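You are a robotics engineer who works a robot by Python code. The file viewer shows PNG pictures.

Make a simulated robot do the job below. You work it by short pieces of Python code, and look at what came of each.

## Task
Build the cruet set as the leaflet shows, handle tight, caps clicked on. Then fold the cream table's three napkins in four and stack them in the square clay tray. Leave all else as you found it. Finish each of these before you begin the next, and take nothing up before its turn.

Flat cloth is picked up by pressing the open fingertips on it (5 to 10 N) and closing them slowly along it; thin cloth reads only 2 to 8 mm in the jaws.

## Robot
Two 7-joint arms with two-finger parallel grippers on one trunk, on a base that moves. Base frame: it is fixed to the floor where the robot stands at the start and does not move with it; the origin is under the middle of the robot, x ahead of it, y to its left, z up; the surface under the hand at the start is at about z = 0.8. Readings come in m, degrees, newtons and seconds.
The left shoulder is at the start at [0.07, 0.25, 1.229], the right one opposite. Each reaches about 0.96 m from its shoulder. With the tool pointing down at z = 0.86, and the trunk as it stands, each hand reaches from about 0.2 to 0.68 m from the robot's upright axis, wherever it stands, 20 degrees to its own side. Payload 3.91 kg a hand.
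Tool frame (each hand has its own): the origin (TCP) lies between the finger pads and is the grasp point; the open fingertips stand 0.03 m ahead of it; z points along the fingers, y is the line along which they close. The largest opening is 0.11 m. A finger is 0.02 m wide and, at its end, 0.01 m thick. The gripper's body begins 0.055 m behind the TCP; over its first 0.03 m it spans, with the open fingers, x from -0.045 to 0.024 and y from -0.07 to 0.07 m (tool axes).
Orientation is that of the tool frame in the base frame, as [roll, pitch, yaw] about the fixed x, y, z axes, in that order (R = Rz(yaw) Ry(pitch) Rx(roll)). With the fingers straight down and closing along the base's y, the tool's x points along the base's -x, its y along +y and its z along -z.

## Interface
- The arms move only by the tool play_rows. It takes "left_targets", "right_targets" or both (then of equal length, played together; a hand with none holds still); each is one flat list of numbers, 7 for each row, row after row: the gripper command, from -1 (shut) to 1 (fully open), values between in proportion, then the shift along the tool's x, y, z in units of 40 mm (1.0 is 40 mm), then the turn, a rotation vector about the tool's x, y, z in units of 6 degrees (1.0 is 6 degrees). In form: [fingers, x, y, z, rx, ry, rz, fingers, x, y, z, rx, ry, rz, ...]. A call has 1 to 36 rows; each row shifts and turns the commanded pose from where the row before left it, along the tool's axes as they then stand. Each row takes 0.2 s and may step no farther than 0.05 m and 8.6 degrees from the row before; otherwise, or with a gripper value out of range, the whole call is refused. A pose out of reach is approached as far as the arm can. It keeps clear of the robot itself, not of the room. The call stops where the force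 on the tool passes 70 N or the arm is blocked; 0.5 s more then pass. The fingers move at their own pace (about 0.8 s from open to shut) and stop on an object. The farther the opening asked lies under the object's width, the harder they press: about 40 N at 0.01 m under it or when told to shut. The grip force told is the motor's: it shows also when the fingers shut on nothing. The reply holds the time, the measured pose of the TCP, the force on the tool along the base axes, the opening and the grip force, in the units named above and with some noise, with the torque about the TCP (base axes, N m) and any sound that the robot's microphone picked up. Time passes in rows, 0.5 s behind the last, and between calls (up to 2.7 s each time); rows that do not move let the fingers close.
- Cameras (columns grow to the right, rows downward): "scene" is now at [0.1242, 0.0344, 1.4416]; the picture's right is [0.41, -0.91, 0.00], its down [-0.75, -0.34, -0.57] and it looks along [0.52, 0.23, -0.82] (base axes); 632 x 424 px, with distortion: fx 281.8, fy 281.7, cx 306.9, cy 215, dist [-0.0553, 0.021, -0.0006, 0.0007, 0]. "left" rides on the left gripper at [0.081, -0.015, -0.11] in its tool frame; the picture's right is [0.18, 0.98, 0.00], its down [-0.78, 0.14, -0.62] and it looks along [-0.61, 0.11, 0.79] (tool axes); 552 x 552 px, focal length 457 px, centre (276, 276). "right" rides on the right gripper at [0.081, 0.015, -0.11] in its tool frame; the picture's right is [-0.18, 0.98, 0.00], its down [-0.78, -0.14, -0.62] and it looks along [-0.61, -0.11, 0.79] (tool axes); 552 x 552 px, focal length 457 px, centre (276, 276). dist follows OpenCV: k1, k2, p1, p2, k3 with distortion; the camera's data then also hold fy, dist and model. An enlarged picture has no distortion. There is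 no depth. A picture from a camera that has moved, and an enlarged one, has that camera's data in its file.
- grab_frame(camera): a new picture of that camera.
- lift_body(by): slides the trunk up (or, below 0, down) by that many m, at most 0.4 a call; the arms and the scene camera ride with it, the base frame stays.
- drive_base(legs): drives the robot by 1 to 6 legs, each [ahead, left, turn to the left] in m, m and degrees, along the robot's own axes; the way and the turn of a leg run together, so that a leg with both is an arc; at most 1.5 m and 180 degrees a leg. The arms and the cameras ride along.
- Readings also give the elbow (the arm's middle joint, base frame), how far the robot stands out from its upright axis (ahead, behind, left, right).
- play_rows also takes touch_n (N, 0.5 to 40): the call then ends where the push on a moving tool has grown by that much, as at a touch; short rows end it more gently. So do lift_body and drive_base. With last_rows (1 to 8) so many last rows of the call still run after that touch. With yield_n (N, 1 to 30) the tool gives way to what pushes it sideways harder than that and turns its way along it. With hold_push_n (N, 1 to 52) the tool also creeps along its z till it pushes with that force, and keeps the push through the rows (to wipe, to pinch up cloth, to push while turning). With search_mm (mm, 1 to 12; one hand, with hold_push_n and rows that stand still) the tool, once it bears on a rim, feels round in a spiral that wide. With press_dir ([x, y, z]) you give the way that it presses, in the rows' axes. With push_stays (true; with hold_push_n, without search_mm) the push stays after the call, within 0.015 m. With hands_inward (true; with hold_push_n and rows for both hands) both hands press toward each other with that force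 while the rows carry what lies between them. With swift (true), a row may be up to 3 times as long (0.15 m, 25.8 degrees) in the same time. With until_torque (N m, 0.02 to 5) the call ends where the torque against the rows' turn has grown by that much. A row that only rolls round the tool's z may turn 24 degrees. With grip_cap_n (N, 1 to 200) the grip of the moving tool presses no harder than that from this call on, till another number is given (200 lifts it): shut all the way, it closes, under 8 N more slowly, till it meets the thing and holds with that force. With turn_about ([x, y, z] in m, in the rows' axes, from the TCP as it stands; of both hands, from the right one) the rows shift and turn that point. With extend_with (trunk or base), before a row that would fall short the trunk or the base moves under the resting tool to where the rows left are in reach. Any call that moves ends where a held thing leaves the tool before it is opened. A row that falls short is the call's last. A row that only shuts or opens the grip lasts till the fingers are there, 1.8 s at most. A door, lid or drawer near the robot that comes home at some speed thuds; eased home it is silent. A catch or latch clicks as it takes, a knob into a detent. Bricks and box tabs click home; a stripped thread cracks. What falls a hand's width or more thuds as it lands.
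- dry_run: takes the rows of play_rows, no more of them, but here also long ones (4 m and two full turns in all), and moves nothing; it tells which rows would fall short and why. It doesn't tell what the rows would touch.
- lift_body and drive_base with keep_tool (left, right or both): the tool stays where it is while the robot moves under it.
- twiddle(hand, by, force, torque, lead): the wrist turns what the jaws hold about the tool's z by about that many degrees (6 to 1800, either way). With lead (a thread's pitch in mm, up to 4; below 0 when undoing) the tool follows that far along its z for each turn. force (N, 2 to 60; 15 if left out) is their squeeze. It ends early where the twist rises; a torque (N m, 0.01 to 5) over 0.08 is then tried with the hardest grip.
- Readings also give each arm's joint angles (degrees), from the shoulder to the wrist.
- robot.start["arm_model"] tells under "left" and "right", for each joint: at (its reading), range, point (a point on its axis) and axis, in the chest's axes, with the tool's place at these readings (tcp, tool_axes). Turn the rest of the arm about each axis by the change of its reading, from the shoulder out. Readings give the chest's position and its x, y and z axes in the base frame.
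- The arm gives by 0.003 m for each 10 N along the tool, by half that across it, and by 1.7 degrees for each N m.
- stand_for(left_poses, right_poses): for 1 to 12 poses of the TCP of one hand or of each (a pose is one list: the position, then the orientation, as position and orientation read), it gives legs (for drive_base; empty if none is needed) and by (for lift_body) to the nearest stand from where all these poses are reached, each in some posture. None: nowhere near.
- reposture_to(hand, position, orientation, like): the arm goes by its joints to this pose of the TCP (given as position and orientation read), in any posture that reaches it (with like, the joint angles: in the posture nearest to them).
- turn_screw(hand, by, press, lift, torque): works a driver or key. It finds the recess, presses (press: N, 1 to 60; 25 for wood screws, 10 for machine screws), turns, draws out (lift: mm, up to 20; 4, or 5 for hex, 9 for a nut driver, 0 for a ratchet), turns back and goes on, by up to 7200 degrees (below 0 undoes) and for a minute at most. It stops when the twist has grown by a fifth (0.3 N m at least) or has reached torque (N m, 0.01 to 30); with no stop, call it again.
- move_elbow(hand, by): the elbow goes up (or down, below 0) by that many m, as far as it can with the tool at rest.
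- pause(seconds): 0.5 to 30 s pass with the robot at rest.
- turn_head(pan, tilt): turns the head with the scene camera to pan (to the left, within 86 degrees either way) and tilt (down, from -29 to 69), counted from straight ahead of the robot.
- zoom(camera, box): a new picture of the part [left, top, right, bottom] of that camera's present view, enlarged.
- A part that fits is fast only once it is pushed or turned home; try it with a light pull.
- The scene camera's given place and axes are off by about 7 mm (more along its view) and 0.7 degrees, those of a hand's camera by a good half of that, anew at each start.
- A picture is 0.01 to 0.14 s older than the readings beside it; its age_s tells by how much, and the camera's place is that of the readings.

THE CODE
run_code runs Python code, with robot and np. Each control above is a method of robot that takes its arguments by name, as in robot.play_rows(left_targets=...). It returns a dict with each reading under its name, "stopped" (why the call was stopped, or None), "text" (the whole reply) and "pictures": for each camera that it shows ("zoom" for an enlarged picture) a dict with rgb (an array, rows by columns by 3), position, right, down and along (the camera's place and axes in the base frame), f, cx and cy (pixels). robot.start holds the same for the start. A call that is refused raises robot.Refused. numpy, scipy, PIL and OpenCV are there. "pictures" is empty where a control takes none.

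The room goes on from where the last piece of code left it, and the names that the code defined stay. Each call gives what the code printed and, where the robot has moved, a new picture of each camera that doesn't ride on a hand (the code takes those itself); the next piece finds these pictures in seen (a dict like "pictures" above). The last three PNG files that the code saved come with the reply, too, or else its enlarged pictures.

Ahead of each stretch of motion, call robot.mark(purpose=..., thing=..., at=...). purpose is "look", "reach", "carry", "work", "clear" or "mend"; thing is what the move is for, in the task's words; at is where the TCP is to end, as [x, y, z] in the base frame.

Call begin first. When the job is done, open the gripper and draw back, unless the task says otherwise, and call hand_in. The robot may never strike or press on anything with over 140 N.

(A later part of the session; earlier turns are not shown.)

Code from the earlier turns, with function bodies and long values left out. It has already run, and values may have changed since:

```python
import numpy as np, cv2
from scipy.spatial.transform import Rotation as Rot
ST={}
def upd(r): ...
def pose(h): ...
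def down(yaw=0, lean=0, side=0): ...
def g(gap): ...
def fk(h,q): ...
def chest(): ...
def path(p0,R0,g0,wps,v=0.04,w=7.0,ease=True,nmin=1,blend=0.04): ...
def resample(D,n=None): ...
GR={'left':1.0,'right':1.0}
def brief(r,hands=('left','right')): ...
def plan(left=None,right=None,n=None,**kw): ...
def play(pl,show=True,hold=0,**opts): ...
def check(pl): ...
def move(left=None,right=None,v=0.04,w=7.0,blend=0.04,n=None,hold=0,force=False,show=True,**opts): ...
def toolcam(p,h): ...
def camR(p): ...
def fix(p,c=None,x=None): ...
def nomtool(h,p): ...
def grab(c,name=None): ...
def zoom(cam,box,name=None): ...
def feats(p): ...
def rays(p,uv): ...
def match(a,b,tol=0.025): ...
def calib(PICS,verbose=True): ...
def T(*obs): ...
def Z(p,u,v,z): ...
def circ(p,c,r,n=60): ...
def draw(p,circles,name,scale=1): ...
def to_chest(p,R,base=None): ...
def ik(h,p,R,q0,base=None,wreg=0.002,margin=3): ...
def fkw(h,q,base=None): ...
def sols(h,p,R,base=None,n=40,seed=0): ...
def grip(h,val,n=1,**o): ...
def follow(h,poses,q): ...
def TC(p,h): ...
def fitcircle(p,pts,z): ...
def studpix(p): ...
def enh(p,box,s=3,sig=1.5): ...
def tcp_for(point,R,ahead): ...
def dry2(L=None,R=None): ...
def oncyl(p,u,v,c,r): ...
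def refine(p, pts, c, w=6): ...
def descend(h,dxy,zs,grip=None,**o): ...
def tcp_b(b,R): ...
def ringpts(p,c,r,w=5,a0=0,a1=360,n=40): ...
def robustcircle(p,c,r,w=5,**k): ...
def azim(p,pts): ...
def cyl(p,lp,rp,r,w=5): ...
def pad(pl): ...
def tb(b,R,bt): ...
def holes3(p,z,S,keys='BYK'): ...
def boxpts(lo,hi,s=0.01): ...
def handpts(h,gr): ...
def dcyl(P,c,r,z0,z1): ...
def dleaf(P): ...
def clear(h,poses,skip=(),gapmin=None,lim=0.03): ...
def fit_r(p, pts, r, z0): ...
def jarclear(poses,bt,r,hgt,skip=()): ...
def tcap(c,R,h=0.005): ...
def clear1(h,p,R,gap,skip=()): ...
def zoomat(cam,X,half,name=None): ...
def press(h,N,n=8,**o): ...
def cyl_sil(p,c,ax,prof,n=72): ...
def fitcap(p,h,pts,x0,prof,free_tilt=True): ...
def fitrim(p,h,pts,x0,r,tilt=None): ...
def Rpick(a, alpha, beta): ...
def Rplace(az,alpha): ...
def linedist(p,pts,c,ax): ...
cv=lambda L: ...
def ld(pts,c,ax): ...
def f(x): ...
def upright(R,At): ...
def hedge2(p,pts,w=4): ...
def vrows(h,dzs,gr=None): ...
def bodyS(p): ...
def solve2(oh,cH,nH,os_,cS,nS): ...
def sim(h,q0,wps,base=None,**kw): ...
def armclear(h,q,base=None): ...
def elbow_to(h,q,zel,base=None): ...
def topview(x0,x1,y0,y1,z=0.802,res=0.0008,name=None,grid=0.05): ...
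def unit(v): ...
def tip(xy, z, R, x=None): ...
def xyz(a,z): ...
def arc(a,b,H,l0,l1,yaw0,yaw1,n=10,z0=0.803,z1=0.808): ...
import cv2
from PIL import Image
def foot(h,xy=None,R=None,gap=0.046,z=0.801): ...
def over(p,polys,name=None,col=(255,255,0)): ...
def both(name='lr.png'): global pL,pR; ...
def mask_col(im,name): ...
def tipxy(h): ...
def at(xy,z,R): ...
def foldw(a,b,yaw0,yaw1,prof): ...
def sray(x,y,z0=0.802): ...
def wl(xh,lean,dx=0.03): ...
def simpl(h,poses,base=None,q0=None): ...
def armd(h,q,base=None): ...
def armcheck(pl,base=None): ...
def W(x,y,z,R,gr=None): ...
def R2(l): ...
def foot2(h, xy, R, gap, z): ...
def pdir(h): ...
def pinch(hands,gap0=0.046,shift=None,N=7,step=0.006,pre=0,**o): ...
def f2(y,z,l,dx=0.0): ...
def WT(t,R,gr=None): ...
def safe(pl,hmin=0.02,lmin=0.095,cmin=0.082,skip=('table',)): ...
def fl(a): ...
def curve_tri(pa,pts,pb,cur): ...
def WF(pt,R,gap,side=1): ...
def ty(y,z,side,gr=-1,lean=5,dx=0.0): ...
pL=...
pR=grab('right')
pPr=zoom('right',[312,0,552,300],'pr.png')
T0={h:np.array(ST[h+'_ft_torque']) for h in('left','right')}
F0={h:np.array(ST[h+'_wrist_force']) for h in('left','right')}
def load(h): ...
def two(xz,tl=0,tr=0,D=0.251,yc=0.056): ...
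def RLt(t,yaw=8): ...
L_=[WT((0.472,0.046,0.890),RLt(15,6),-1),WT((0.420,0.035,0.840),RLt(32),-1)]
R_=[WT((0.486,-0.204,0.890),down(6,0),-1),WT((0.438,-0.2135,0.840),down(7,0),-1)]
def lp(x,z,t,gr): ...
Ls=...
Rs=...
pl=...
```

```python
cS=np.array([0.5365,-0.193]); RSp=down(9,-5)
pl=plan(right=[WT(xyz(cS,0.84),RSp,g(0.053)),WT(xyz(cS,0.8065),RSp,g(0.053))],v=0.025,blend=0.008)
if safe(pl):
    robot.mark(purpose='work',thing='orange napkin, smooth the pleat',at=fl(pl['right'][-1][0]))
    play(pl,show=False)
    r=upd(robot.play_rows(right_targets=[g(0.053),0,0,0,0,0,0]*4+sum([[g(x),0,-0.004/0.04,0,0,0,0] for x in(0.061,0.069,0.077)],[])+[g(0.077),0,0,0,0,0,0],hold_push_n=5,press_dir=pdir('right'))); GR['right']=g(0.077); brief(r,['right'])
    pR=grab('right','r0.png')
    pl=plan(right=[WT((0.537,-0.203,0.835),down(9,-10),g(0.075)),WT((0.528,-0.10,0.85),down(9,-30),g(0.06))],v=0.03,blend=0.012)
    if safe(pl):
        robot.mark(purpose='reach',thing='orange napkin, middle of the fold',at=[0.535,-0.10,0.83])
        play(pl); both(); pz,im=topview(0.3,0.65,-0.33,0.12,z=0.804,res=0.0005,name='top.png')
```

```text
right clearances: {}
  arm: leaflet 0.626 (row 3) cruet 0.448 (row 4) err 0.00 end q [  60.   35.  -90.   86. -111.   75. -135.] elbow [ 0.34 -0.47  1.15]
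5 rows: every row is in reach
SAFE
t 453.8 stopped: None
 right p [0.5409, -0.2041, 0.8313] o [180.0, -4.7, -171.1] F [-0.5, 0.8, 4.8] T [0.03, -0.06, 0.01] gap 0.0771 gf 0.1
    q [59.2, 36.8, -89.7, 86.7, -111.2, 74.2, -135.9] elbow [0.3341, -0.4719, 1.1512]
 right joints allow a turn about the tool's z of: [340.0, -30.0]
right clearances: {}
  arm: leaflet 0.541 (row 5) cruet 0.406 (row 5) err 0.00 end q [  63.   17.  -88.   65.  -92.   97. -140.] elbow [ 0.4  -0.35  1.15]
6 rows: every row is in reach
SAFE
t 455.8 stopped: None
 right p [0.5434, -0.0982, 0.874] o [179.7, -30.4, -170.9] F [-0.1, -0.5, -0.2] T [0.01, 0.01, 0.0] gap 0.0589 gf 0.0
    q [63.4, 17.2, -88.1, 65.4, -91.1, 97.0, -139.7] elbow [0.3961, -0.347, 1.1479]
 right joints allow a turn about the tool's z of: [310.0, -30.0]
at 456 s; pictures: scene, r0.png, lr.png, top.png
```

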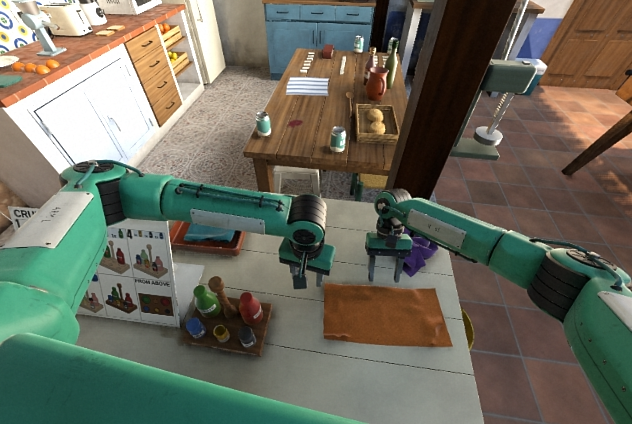

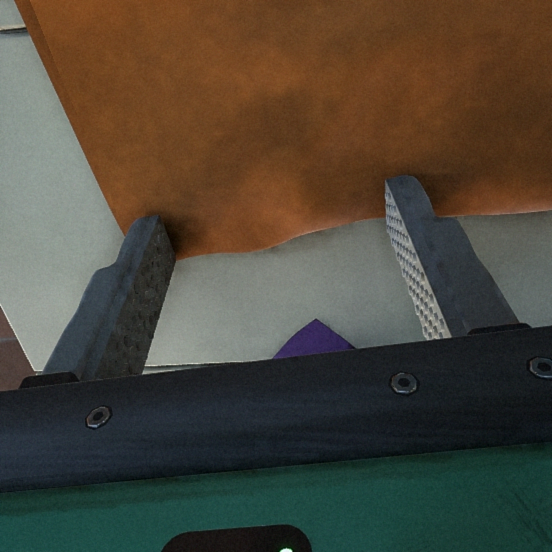

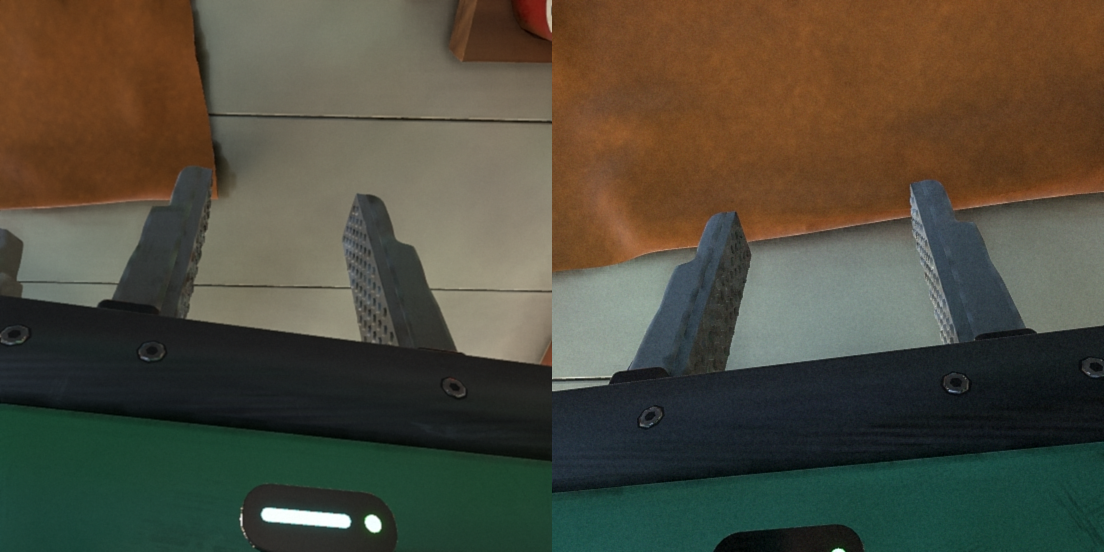

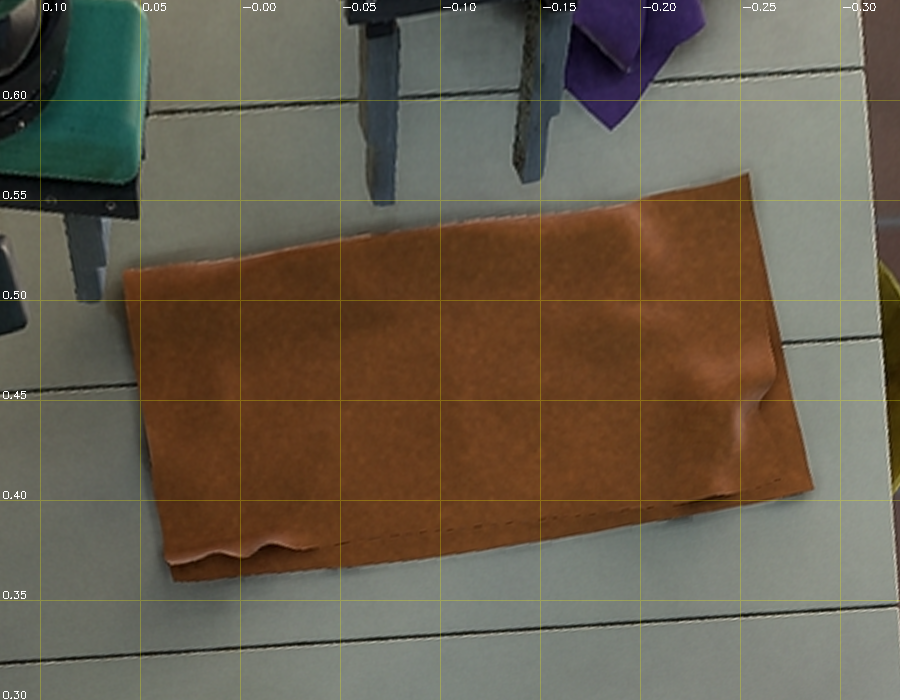

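```python
print([Z(pR,*uv,0.805).round(4).tolist() for uv in((200,241),(280,228),(355,216))])
cT=np.array([0.530,-0.1028]); RT=down(10,-30); GT=g(0.06)
T0['right']=np.array(ST['right_ft_torque']); F0['right']=np.array(ST['right_wrist_force'])
play({'right':[(tip(cT,z,RT),RT,GT) for z in(0.83,0.815,0.807)]},show=False)
r=press('right',8,5); print(load('right'))
off=load('right')[0]; rx=-np.clip(off/0.035,-1,1)*0.45
rows=[GT,0,0,0,rx/6,0,0]+sum([[g(x),0,0.0005/0.04*(-1)**i,0,0,0,0] for i,x in enumerate((0.053,0.046,0.039,0.032,0.025,0.018,0.011,0.0))],[])+[-1,0,0,0,0,0,0]*2
robot.mark(purpose='work',thing='orange napkin, raise the middle',at=[0.536,-0.102,0.865])
r=upd(robot.play_rows(right_targets=rows,hold_push_n=8,press_dir=pdir('right'))); GR['right']=-1; brief(r,['right'])
pR=grab('right','r0.png')
if r['right_finger_gap']>0.0012:
    p,R=pose('right')
    pl=pad({**plan(right=[(p+[0,0,0.035],R,-1)],v=0.015,blend=0.006),**plan(left=[WT((0.435,-0.01,0.915),down(8,14),g(0.06))],v=0.03,blend=0.015)})
    if safe(pl): play(pl); both(); pz=zoomat('scene',[0.46,-0.11,0.82],55,'z.png')
```

```text
[[0.5396, -0.1386, 0.805], [0.5334, -0.1022, 0.805], [0.5279, -0.0692, 0.805]]
t 457.9 stopped: None
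 right p [0.5369, -0.1022, 0.8317] o [179.8, -29.9, -170.0] F [-1.4, -2.0, 8.2] T [0.17, 0.17, 0.05] gap 0.0589 gf 0.0
    q [60.8, 15.8, -89.8, 61.6, -93.3, 93.7, -143.0] elbow [0.3892, -0.338, 1.1312]
 right joints allow a turn about the tool's z of: [310.0, -20.0]
(0.0265, 8.4)
t 466.5 stopped: None
 right p [0.5369, -0.1009, 0.8317] o [179.5, -29.8, -169.7] F [-0.2, 0.5, 7.2] T [-0.02, 0.11, 0.0] gap 0.0029 gf 7.3
    q [60.8, 15.9, -89.8, 61.9, -93.3, 93.5, -143.1] elbow [0.389, -0.339, 1.131]
 right joints allow a turn about the tool's z of: [310.0, -20.0]
right clearances: {}
  arm: leaflet 0.542 (row 4) cruet 0.395 (row 0) err 0.00 end q [  63.   17.  -89.   65.  -92.   96. -141.] elbow [ 0.4  -0.35  1.14]
left clearances: {}
  arm: leaflet 0.148 (row 3) cruet 0.162 (row 4) err 0.00 end q [ 67.  17. -98. 111.  51. -88. 105.] elbow [0.41 0.35 1.17]
5 rows: every row is in reach
SAFE
t 468.0 stopped: None
 right p [0.5361, -0.1023, 0.8636] o [179.6, -29.7, -169.7] F [-0.3, -0.1, -0.6] T [-0.04, 0.02, 0.03] gap 0.0026 gf 6.8
    q [62.8, 18.0, -89.0, 66.8, -92.0, 95.7, -140.2] elbow [0.392, -0.352, 1.1451]
 left p [0.4282, -0.012, 0.9439] o [179.8, 13.9, -172.1] F [0.5, 0.5, 1.1] T [-0.07, 0.1, -0.01] gap 0.0603 gf 0.1
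    q [67.7, 16.8, -98.0, 111.3, 51.2, -88.8, 105.8] elbow [0.4064, 0.3489, 1.1721]
 left joints allow a turn about the tool's z of: [300.0, -130.0]
 right joints allow a turn about the tool's z of: [310.0, -30.0]
at 468 s; pictures: scene, r0.png, lr.png, z.png
```

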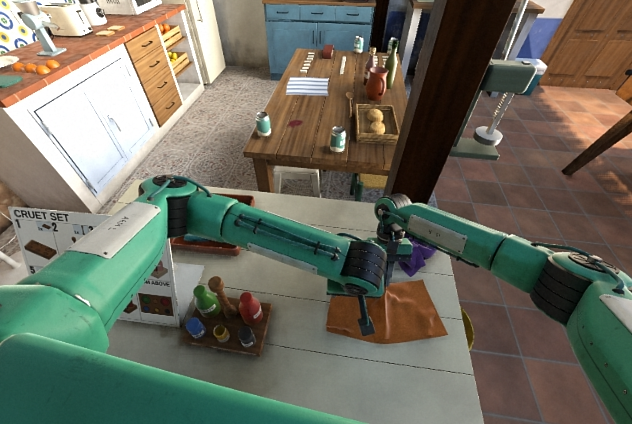

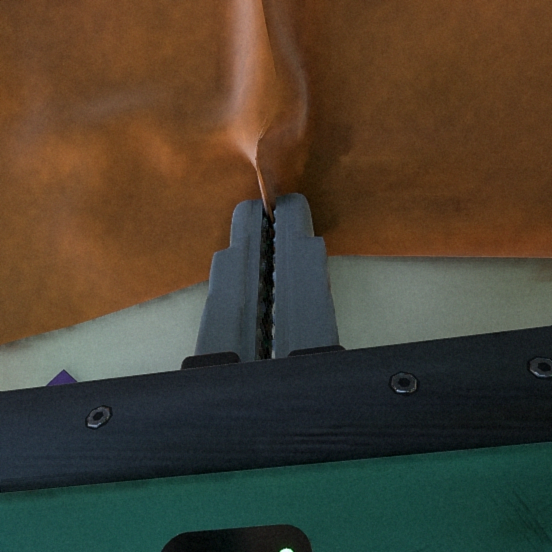

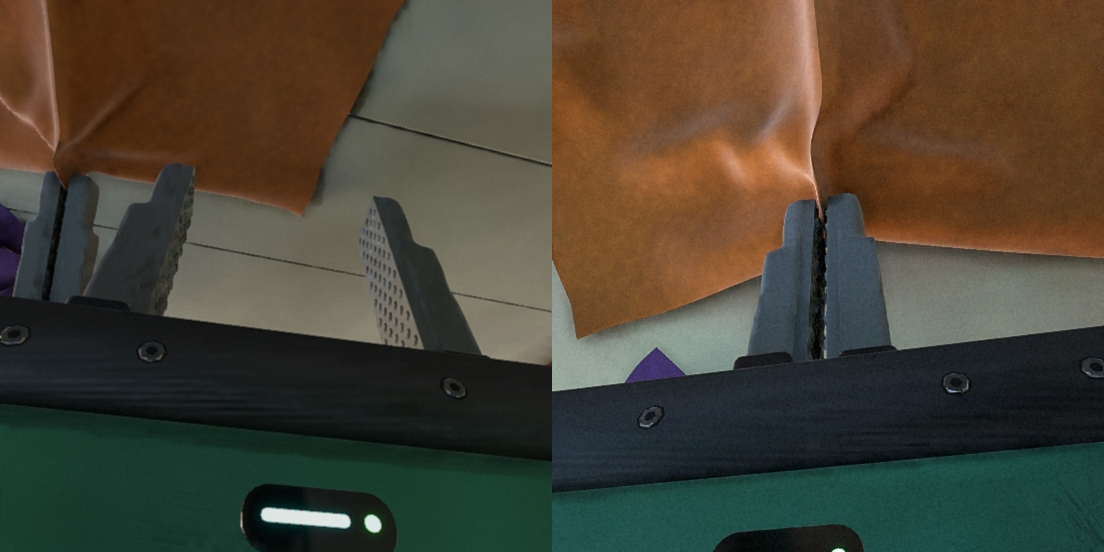

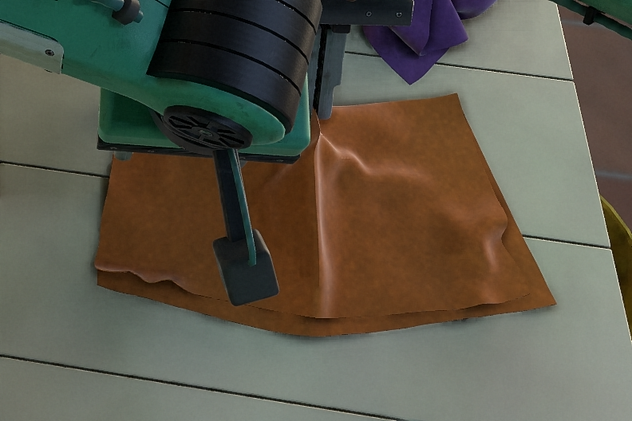

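```python
curve_tri(pz,[(318,150),(318,180),(320,215),(322,250),(324,290)],pL,[(56,150),(52,100),(47,50),(42,0)])
curve_tri(pR,[(266,110),(264,60),(260,5)],pL,[(56,150),(52,100),(47,50),(42,0)])
for uv in((326,318),(322,336),(97,285),(556,304),(457,94)): print(uv,Z(pz,*uv,0.803))
print(tipxy('right'))
```

```text
(318, 150) [ 0.4823 -0.1059  0.8615] 0.2
(318, 180) [ 0.4618 -0.1072  0.858 ] 0.2
(320, 215) [ 0.441  -0.1108  0.8495] 0.4
(322, 250) [ 0.4238 -0.1158  0.834 ] 21.3
(324, 290) [ 0.4125 -0.1253  0.795 ] 94.0
(266, 110) [ 0.4888 -0.107   0.856 ] 2.3
(264, 60) [ 0.4746 -0.1079  0.856 ] 0.2
(260, 5) [ 0.4574 -0.11    0.851 ] 0.1
(326, 318) [ 0.3908 -0.1256  0.803 ]
(322, 336) [ 0.3784 -0.1233  0.803 ]
(97, 285) [0.3794 0.0301 0.803 ]
(556, 304) [ 0.4335 -0.2789  0.803 ]
(457, 94) [ 0.5845 -0.2217  0.803 ]
[ 0.5214 -0.1048  0.8375]
at 468 s; pictures: none, as the robot has not moved
```

```python
RC=down(9,14); c=np.array([0.447,-0.111]); GC=g(0.052); fz=RC.apply([0,0,1]); tcn=xyz(c,0.811)
pl=plan(left=[WT(tcn-0.075*fz,RC,GC),WT(tcn,RC,GC)],v=0.025,blend=0.01)
def closing(p,R,gaps): return [(p,R*Rot.from_euler('x',0.2*((i+1)%2),degrees=True),g(x)) for i,x in enumerate(gaps)]
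p,R,_=pl['left'][-1]; pl['left']+=closing(p,R,(0.042,0.032,0.022,0.012,0.0,0.0))
if safe(pl):
    robot.mark(purpose='reach',thing='orange napkin, ridge',at=fl(p))
    play(pl,hold=1); both(); print(ST['right_wrist_force'])
```

```text
left clearances: {}
  arm: leaflet 0.155 (row 0) cruet 0.122 (row 13) err 0.00 end q [  60.    1. -102.   87.   46.  -80.  104.] elbow [0.39 0.24 1.12]
15 rows: every row is in reach
SAFE
t 471.2 stopped: None
 left p [0.4402, -0.1127, 0.8407] o [-179.7, 14.2, -170.8] F [0.7, 0.1, 1.1] T [-0.05, 0.09, 0.0] gap 0.0026 gf 39.8
    q [60.0, 1.2, -102.4, 87.7, 45.4, -80.6, 105.0] elbow [0.3921, 0.2411, 1.1171]
 left joints allow a turn about the tool's z of: [300.0, -110.0]
[-0.2, 0.0, -0.3]
at 471 s; pictures: scene, lr.png
```

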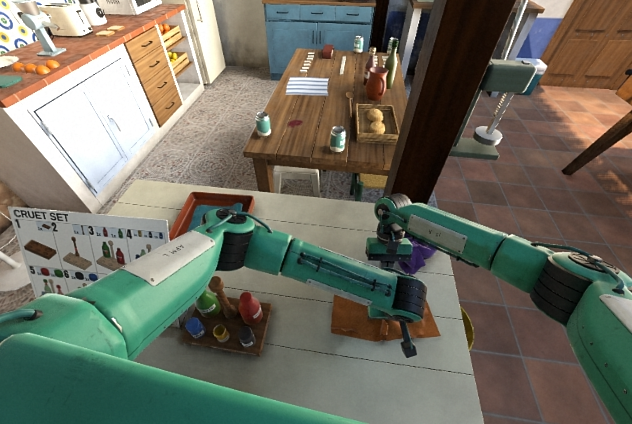

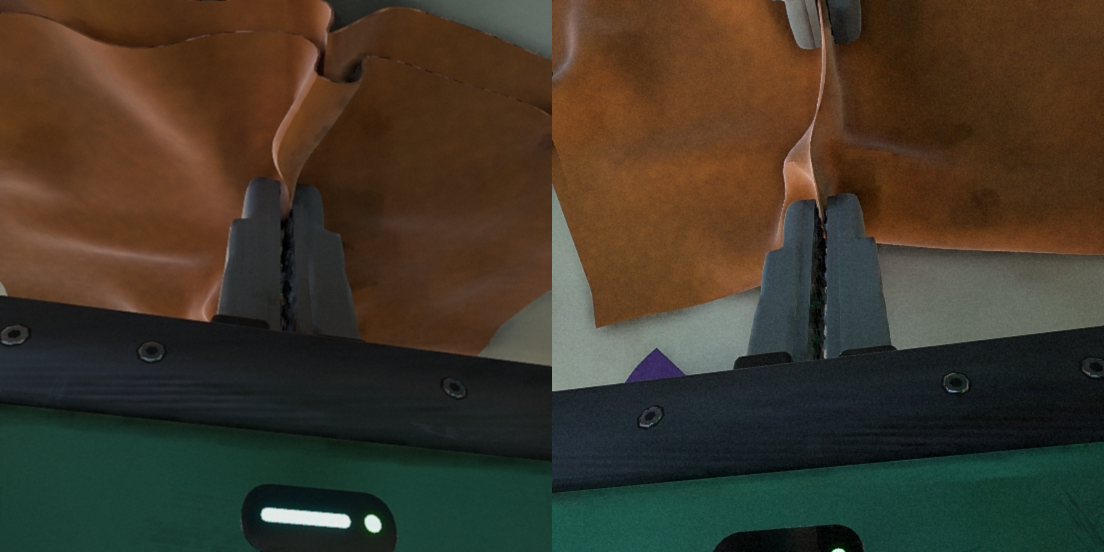

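```python
p,R=pose('right'); fz=R.apply([0,0,1])
Rs=[(p-0.002*fz,R,g(0.015)),(p-0.012*fz,R,g(0.03))]
Rs+=resample(path(Rs[-1][0],R,g(0.03),[(p-0.05*fz,R,g(0.04)),WT((0.60,-0.25,0.94),down(5,-10),g(0.042))],v=0.032,blend=0.015))
pl={'right':Rs}
if safe(pl):
    robot.mark(purpose='clear',thing='orange napkin',at=fl(Rs[-1][0])); play(pl,show=False)
    pl=plan(left=[WT((0.447,-0.111,0.86),down(9,6),-1),WT((0.455,-0.10,0.965),down(9,0),-1),WT((0.53,0.14,0.995),down(8,0),-1),WT((0.62,0.40,0.995),down(6,3),-1)],v=0.032,w=7,blend=0.035)
    if safe(pl):
        robot.mark(purpose='carry',thing='orange napkin',at=[0.66,0.41,0.87])
        play(pl); pL=grab('left','l.png'); pz=zoomat('scene',[0.63,0.42,0.9],55,'z.png')
```

```text
right clearances: {}
  arm: leaflet 0.544 (row 0) cruet 0.402 (row 0) err 0.00 end q [  71.   38.  -84.   81.  -98.   90. -142.] elbow [ 0.36 -0.48  1.21]
10 rows: every row is in reach
SAFE
left clearances: {}
  arm: leaflet 0.162 (row 9) cruet 0.125 (row 0) err 0.00 end q [ 73.  56. -81.  86.  79. -82.  37.] elbow [0.28 0.57 1.26]
24 rows: every row is in reach
SAFE
t 480.1 stopped: None
 left p [0.6192, 0.4002, 1.0246] o [-179.9, 2.8, -174.0] F [0.3, 0.2, 0.5] T [-0.04, 0.05, 0.01] gap 0.0026 gf 40.3
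    q [73.5, 55.8, -81.3, 87.2, 79.2, -82.2, 37.2] elbow [0.2789, 0.572, 1.2553]
 left joints allow a turn about the tool's z of: [210.0, -130.0]
at 482 s; pictures: scene, l.png, z.png
```

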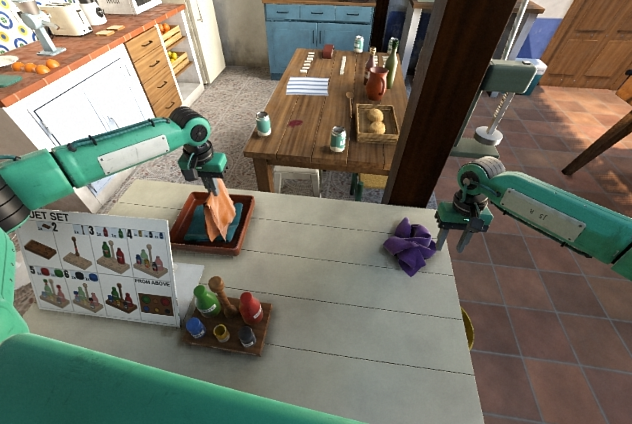

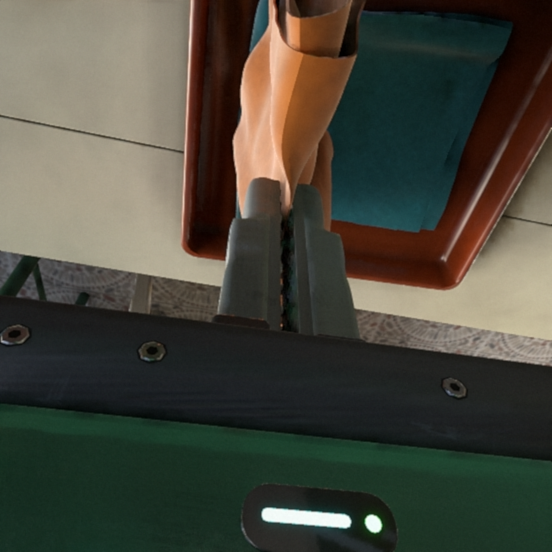

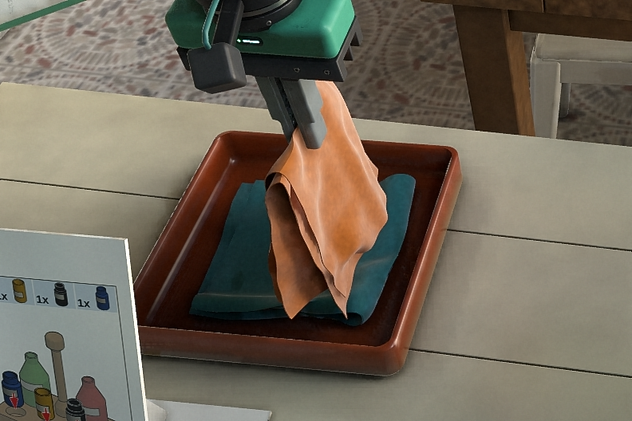

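```python
def ony(p,u,v,y0,x0=0.62,k=0.105):
    a=Z(p,u,v,0.8); b=Z(p,u,v,1.0); f=lambda X:X[1]-y0-(X[0]-x0)*k; s=f(a)/(f(a)-f(b)); return (a+(b-a)*s).round(3)
for nm,uv,y0 in(('near top',(272,178),0.40),('far top',(325,84),0.40),('near bot R',(346,318),0.375),('near bot L',(291,319),0.415),('far bot',(386,220),0.385),('far mid',(378,170),0.385)): print(nm,ony(pz,*uv,y0),ony(pz,*uv,y0+0.01))
print(T((pz,272,178),(pL,318,55)))
for uv in((248,182),(192,313),(360,325),(412,178)): print('teal',Z(pz,*uv,0.815))
```

```text
near top [0.559 0.394 1.016] [0.572 0.405 1.   ]
far top [0.667 0.405 1.008] [0.684 0.417 0.991]
near bot R [0.547 0.367 0.876] [0.561 0.379 0.854]
near bot L [0.534 0.406 0.882] [0.546 0.417 0.862]
far bot [0.672 0.39  0.849] [0.689 0.402 0.827]
far mid [0.683 0.392 0.9  ] [0.701 0.404 0.88 ]
(array([0.5645, 0.3949, 1.0112]), [0.0028, 0.0028])
teal [0.7173 0.5568 0.815 ]
teal [0.5635 0.531  0.815 ]
teal [0.5819 0.3847 0.815 ]
teal [0.755 0.405 0.815]
at 482 s; pictures: none, as the robot has not moved
```

```python
r=upd(robot.move_elbow(hand='left',by=0.08)); brief(r,['left'])
pl=plan(left=[ty(0.60,0.995,0,lean=3),ty(0.65,0.975,0,lean=3),ty(0.648,0.947,0,lean=3),ty(0.58,0.943,8,lean=3),ty(0.51,0.905,24,lean=3),ty(0.468,0.872,36,lean=3)],v=0.027,w=6,blend=0.018)
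if safe(pl):
    play(pl); pL=grab('left','l.png'); pz=zoomat('scene',[0.65,0.49,0.84],50,'z.png')
```

```text
t 483.3 stopped: None
 left p [0.6189, 0.4003, 1.0249] o [-179.9, 2.9, -174.0] F [0.4, 0.3, 0.7] T [-0.05, 0.06, 0.02] gap 0.0026 gf 40.1
    q [94.3, 54.5, -111.8, 87.3, 91.5, -69.3, 38.4] elbow [0.2941, 0.5671, 1.3319]
left clearances: {}
  arm: leaflet 0.123 (row 19) cruet 0.241 (row 19) err 0.00 end q [  83.   34. -125.   65.   70.  -75.   48.] elbow [0.38 0.46 1.27]
20 rows: every row is in reach
SAFE
t 489.4 stopped: None
 left p [0.6544, 0.4503, 0.8956] o [144.0, 2.4, -175.9] F [0.4, 0.4, 0.5] T [-0.13, 0.02, 0.03] gap 0.0026 gf 39.9
    q [82.5, 35.5, -122.1, 66.5, 68.2, -76.6, 48.3] elbow [0.3791, 0.4699, 1.2661]
 left joints allow a turn about the tool's z of: [220.0, -130.0]
at 489 s; pictures: scene, l.png, z.png
```

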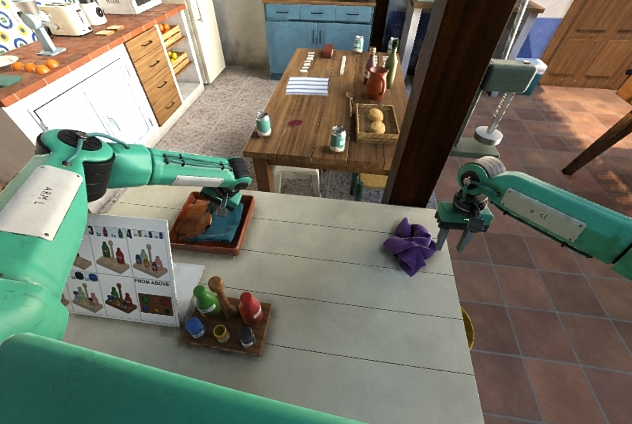

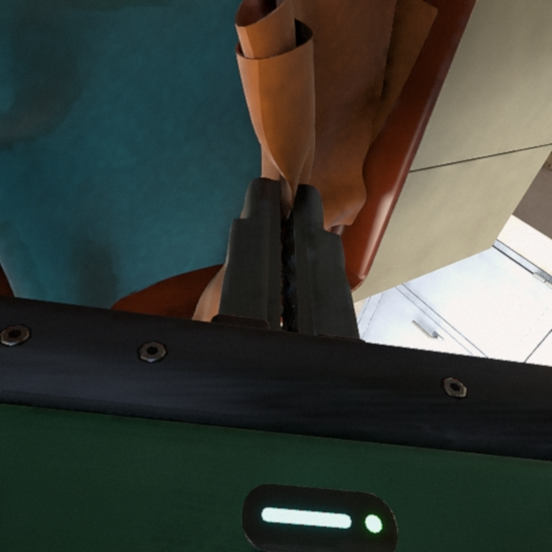

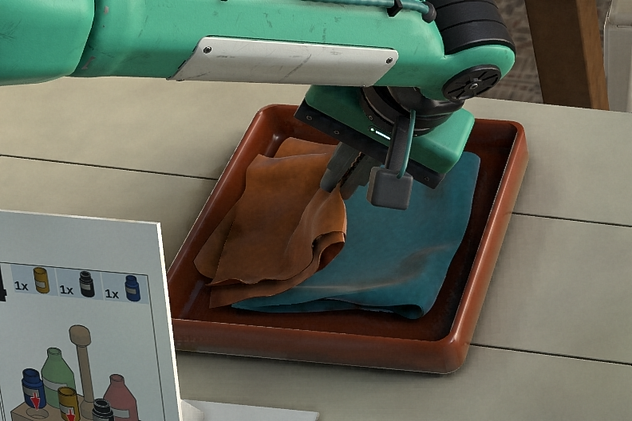

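```python
for uv,z in(((196,265),0.822),((210,307),0.813),((258,154),0.825),((283,138),0.818)): print(Z(pz,*uv,z))
pl=plan(left=[ty(0.445,0.858,44,dx=0.003,lean=3),ty(0.427,0.843,52,dx=0.006,lean=3)],v=0.014,w=6,blend=0.006)
k=len(pl['left']); p,R,_=pl['left'][-1]; fz=R.apply([0,0,1])
pl['left']+=[(p+[0,-0.002,0.001],R,g(0.012)),(p-0.007*fz+[0,-0.003,0.002],R,g(0.022)),(p-0.022*fz+[0,-0.006,0.002],R,g(0.026))]
p,R,gr=pl['left'][-1]
pl['left']+=resample(path(p,R,gr,[(p-0.035*fz+[0,-0.004,0.0],R,gr),WT((0.66,0.28,0.935),down(6,5,20),g(0.04))],v=0.03,w=7,blend=0.012))
if safe(pl):
    play({'left':pl['left'][:k]},show=False)
    robot.mark(purpose='clear',thing='orange napkin',at=fl(pl['left'][-1][0]))
    play({'left':pl['left'][k:]}); pL=grab('left','l.png'); pz=zoomat('scene',[0.65,0.47,0.82],45,'z.png')
```

```text
[0.5893 0.5736 0.822 ]
[0.5592 0.5478 0.813 ]
[0.7101 0.5828 0.825 ]
[0.7385 0.5763 0.818 ]
left clearances: {}
  arm: leaflet 0.119 (row 0) cruet 0.189 (row 5) err 0.00 end q [  86.   31. -112.   77.   76.  -80.   57.] elbow [0.4  0.44 1.29]
16 rows: every row is in reach
SAFE
t 493.5 stopped: None
 left p [0.6586, 0.2702, 0.964] o [160.1, 4.6, -175.7] F [0.4, 0.1, 0.9] T [-0.05, 0.06, 0.02] gap 0.0412 gf 0.0
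    q [83.9, 31.7, -107.1, 78.2, 72.9, -82.5, 56.5] elbow [0.3948, 0.446, 1.278]
 left joints allow a turn about the tool's z of: [230.0, -120.0]
at 494 s; pictures: scene, l.png, z.png
```

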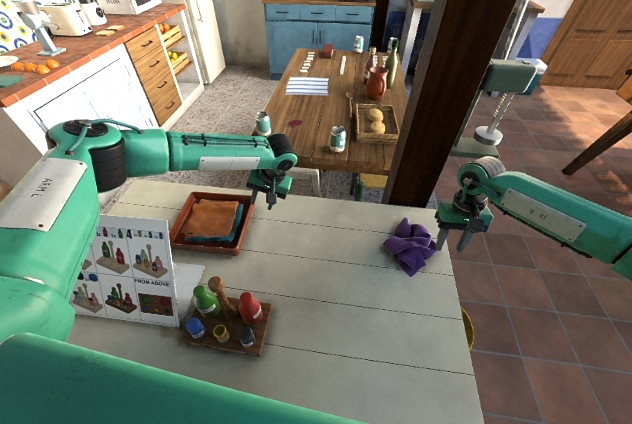

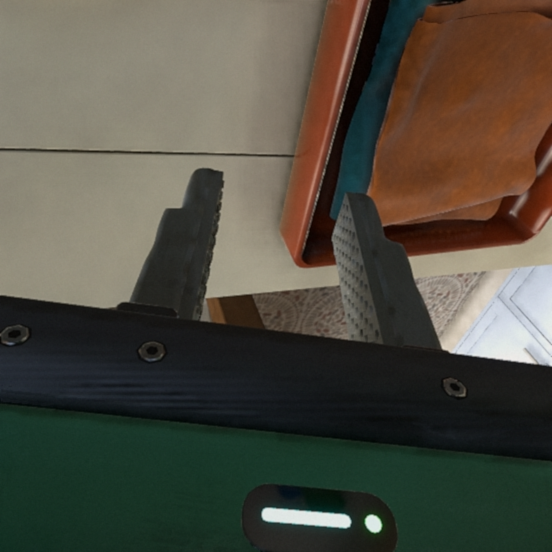

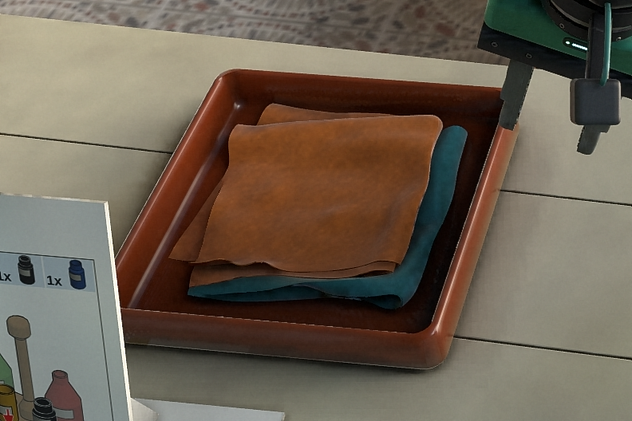

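```python
pP=zoomat('scene',[0.70,-0.185,0.82],34); pR=grab('right'); zr=zoom('right',[200,60,552,412])
def big(p,s,name,gam=0.6):
    im=(255*(p['rgb']/255.)**gam).astype(np.uint8); im=cv2.resize(im,None,fx=s,fy=s,interpolation=cv2.INTER_CUBIC); Image.fromarray(im).save(name)
big(pP,2,'p.png'); big(zr,2,'pr.png'); big(pPr,2,'pr0.png')
```

```text
at 494 s; pictures: p.png, pr.png, pr0.png
```

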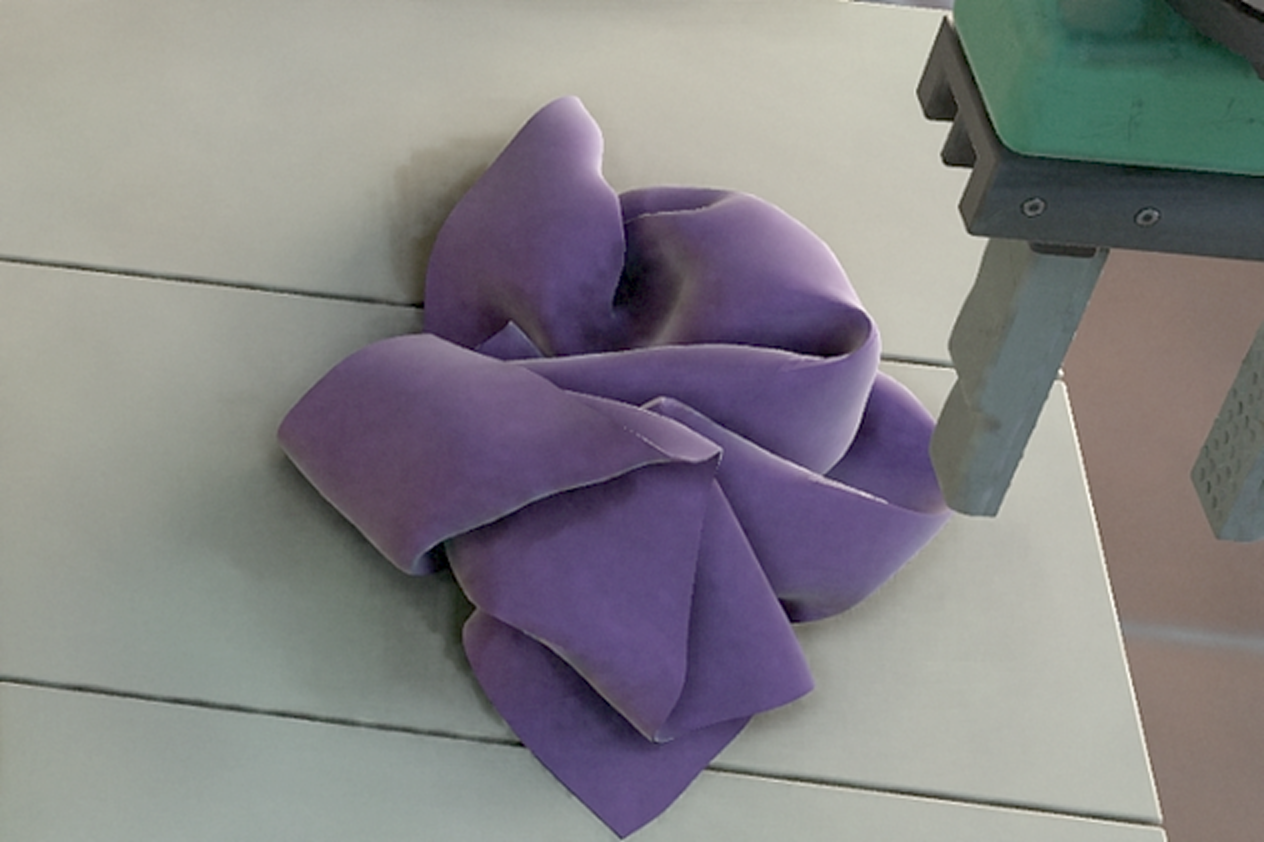

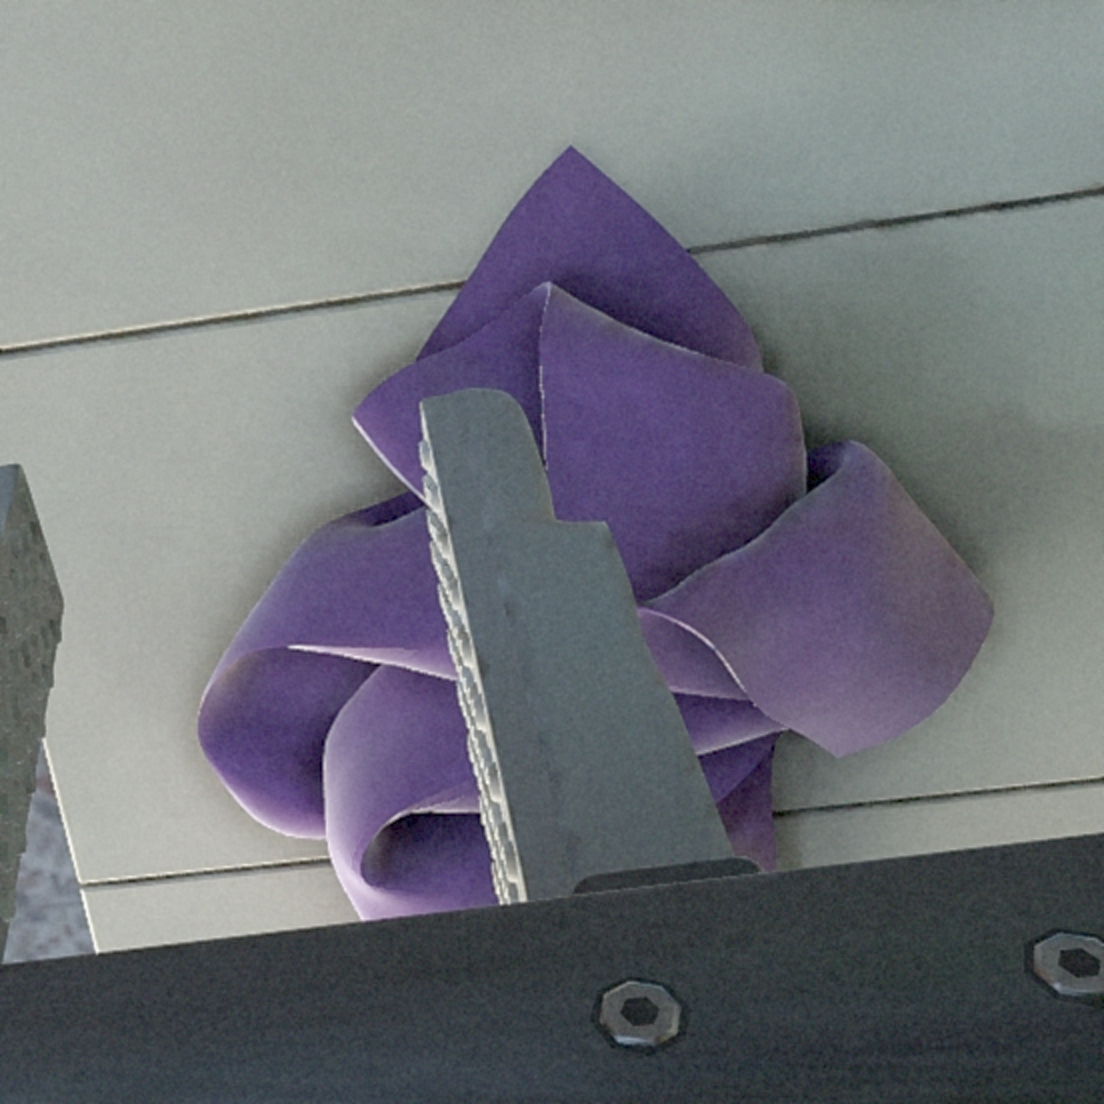

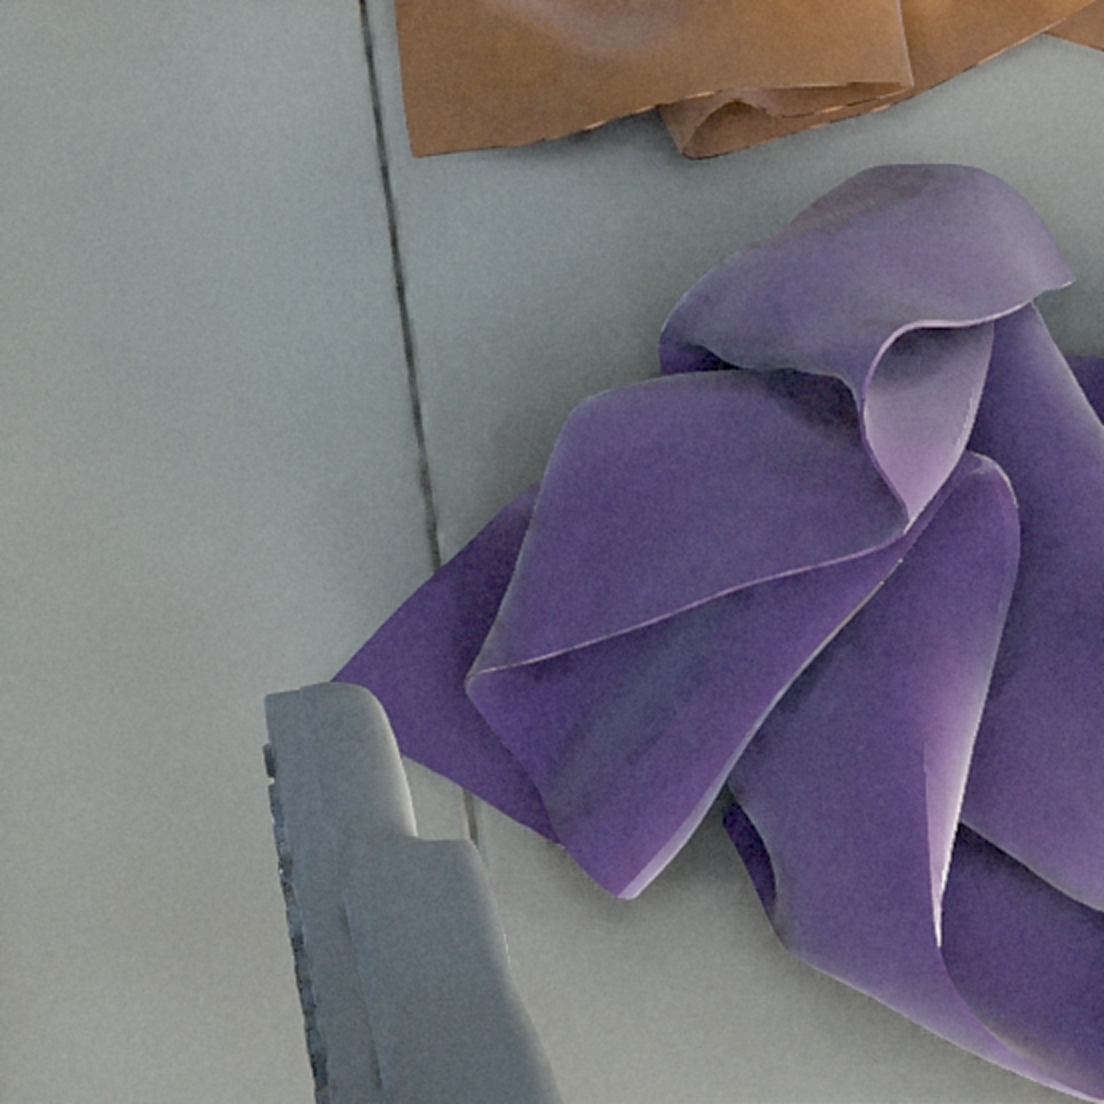

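```python
pts={'P1':((622,838),(570,146),None),'P2':((432,334),(836,757),(1072,283)),'lobeL':((278,437),(995,612),None),'lobeN':((415,574),(850,440),None),'tipA':((720,455),None,(907,525)),'B':((660,740),(547,284),(468,682)),'C':((812,690),(353,418),(625,897)),'D':((480,608),(785,385),(578,405)),'E':((662,398),None,(975,455)),'e1':((625,428),(735,690),(905,328))}
for k,(a,b,c_) in pts.items():
    ob=[(pP,a[0]/2,a[1]/2)]+([(zr,b[0]/2,b[1]/2)] if b else [])+([(pPr,c_[0]/2,c_[1]/2)] if c_ else [])
    print(k,T(*ob))
print([Z(zr,u/2,v/2,0.801).round(4).tolist() for u,v in((570,146),(690,252),(755,345),(468,282),(418,358))])
```

```text
P1 (array([ 0.5874, -0.1875,  0.7989]), [0.0009, 0.0009])
P2 (array([ 0.7108, -0.1352,  0.8249]), [0.0017, 0.0011, 0.0026])
lobeL (array([ 0.6856, -0.0994,  0.8088]), [0.0018, 0.0018])
lobeN (array([ 0.645 , -0.1343,  0.8127]), [0.0001, 0.0001])
tipA (array([ 0.6661, -0.1974,  0.8545]), [0.0007, 0.0007])
B (array([ 0.6106, -0.1937,  0.8096]), [0.0001, 0.0004, 0.0004])
C (array([ 0.6344, -0.232 ,  0.8069]), [0.0007, 0.0006, 0.0008])
D (array([ 0.6312, -0.1493,  0.8204]), [0.0014, 0.0013, 0.0003])
E (array([ 0.679 , -0.185 ,  0.8533]), [0.0016, 0.0016])
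e1 (array([ 0.6669, -0.1714,  0.8637]), [0.0047, 0.005, 0.0006])
[[0.5865, -0.1885, 0.801], [0.6082, -0.1648, 0.801], [0.6278, -0.1509, 0.801], [0.6106, -0.2081, 0.801], [0.6251, -0.2185, 0.801]]
at 494 s; pictures: none, as the robot has not moved
```

```python
h2=lambda L:[(a/2,b/2) for a,b in L]
print('e1'); curve_tri(pP,h2([(470,350),(510,366),(560,390)]),pPr,h2([(1072,283),(1030,302),(990,320),(940,325),(905,328),(872,370)]))
print('e1b'); curve_tri(pP,h2([(470,350),(510,366),(560,390)]),zr,h2([(836,757),(790,732),(750,698),(715,650),(680,618)]))
print('e2'); curve_tri(pP,h2([(390,338),(350,357),(310,392)]),zr,h2([(836,757),(880,742),(930,712),(970,670),(995,612)]))
cP=np.array([0.689,-0.132]); RP=down(-8,0); GP=g(0.03)
pl=plan(right=[WT(xyz(cP,0.905),RP,GP)],v=0.03,blend=0.015)
if safe(pl):
    robot.mark(purpose='reach',thing='purple napkin, top corner',at=[0.689,-0.132,0.835])
    play(pl); pR=grab('right'); zr2=zoom('right',[130,0,430,300])
    im=over({**zr2,'rgb':(255*(zr2['rgb']/255.)**0.6).astype(np.uint8)},foot('right',cP,RP,0.03,0.842),'r.png')
```

```text
e1
(235.0, 175.0) [ 0.7038 -0.1433  0.832 ] 0.1
(255.0, 183.0) [ 0.6945 -0.1515  0.8395] 0.2
(280.0, 195.0) [ 0.6817 -0.1613  0.849 ] 0.6
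e1b
(235.0, 175.0) [ 0.7026 -0.1429  0.8335] 0.3
(255.0, 183.0) [ 0.6937 -0.1513  0.8405] 0.2
(280.0, 195.0) [ 0.6817 -0.1613  0.849 ] 0.4
e2
(195.0, 169.0) [ 0.7225 -0.1277  0.809 ] 1.7
(175.0, 178.5) [ 0.7024 -0.1148  0.823 ] 0.1
(155.0, 196.0) [ 0.6919 -0.1057  0.819 ] 0.4
right clearances: {}
  arm: leaflet 0.609 (row 5) cruet 0.502 (row 5) err 0.00 end q [  70.   20.  -85.   63. -106.   80. -128.] elbow [ 0.41 -0.37  1.19]
6 rows: every row is in reach
SAFE
t 495.7 stopped: None
 right p [0.6886, -0.1324, 0.9351] o [-179.7, 0.0, 172.3] F [-0.3, -0.4, -0.3] T [0.05, -0.04, 0.01] gap 0.0307 gf 0.1
    q [70.5, 20.8, -84.9, 64.3, -106.0, 80.5, -128.1] elbow [0.408, -0.3708, 1.1949]
 right joints allow a turn about the tool's z of: [310.0, -40.0]
at 496 s; pictures: scene, r.png
```

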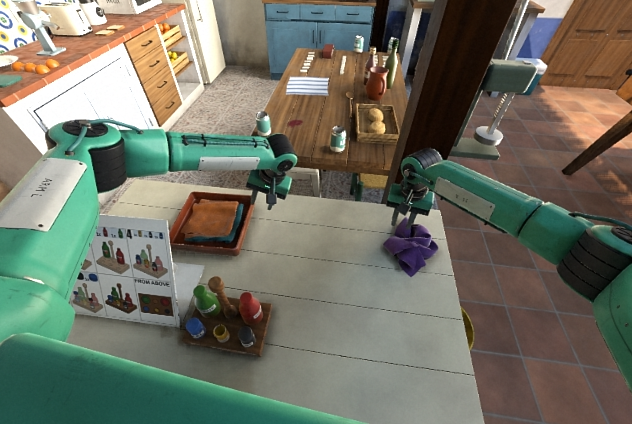

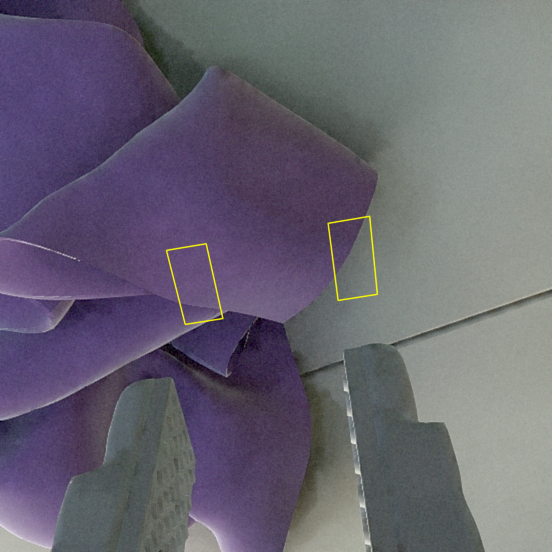

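```python
cP=np.array([0.687,-0.1305]); RP=down(-8,0)*Rot.from_euler('x',1.5,degrees=True)
T0['right']=np.array(ST['right_ft_torque']); F0['right']=np.array(ST['right_wrist_force'])
play({'right':[WT(xyz(cP,z),RP,GP) for z in(0.88,0.858,0.84,0.826,0.816)]},show=False)
r=press('right',7,8); print(load('right'),tipxy('right'))
pR=grab('right'); big(zoom('right',[130,30,430,330]),1.5,'r.png'); big(zoomat('scene',[0.69,-0.15,0.82],30),1.5,'z.png')
```

```text
t 498.9 stopped: None
 right p [0.6877, -0.1293, 0.8329] o [-178.5, 0.3, 171.8] F [0.3, -1.3, 6.9] T [-0.07, 0.0, 0.02] gap 0.0299 gf 0.4
    q [64.2, 14.8, -87.8, 51.6, -108.8, 72.0, -132.1] elbow [0.401, -0.331, 1.1512]
 right joints allow a turn about the tool's z of: [320.0, -40.0]
(-0.0132, 7.2) [ 0.6877 -0.1301  0.8029]
at 499 s; pictures: scene, r.png, z.png
```

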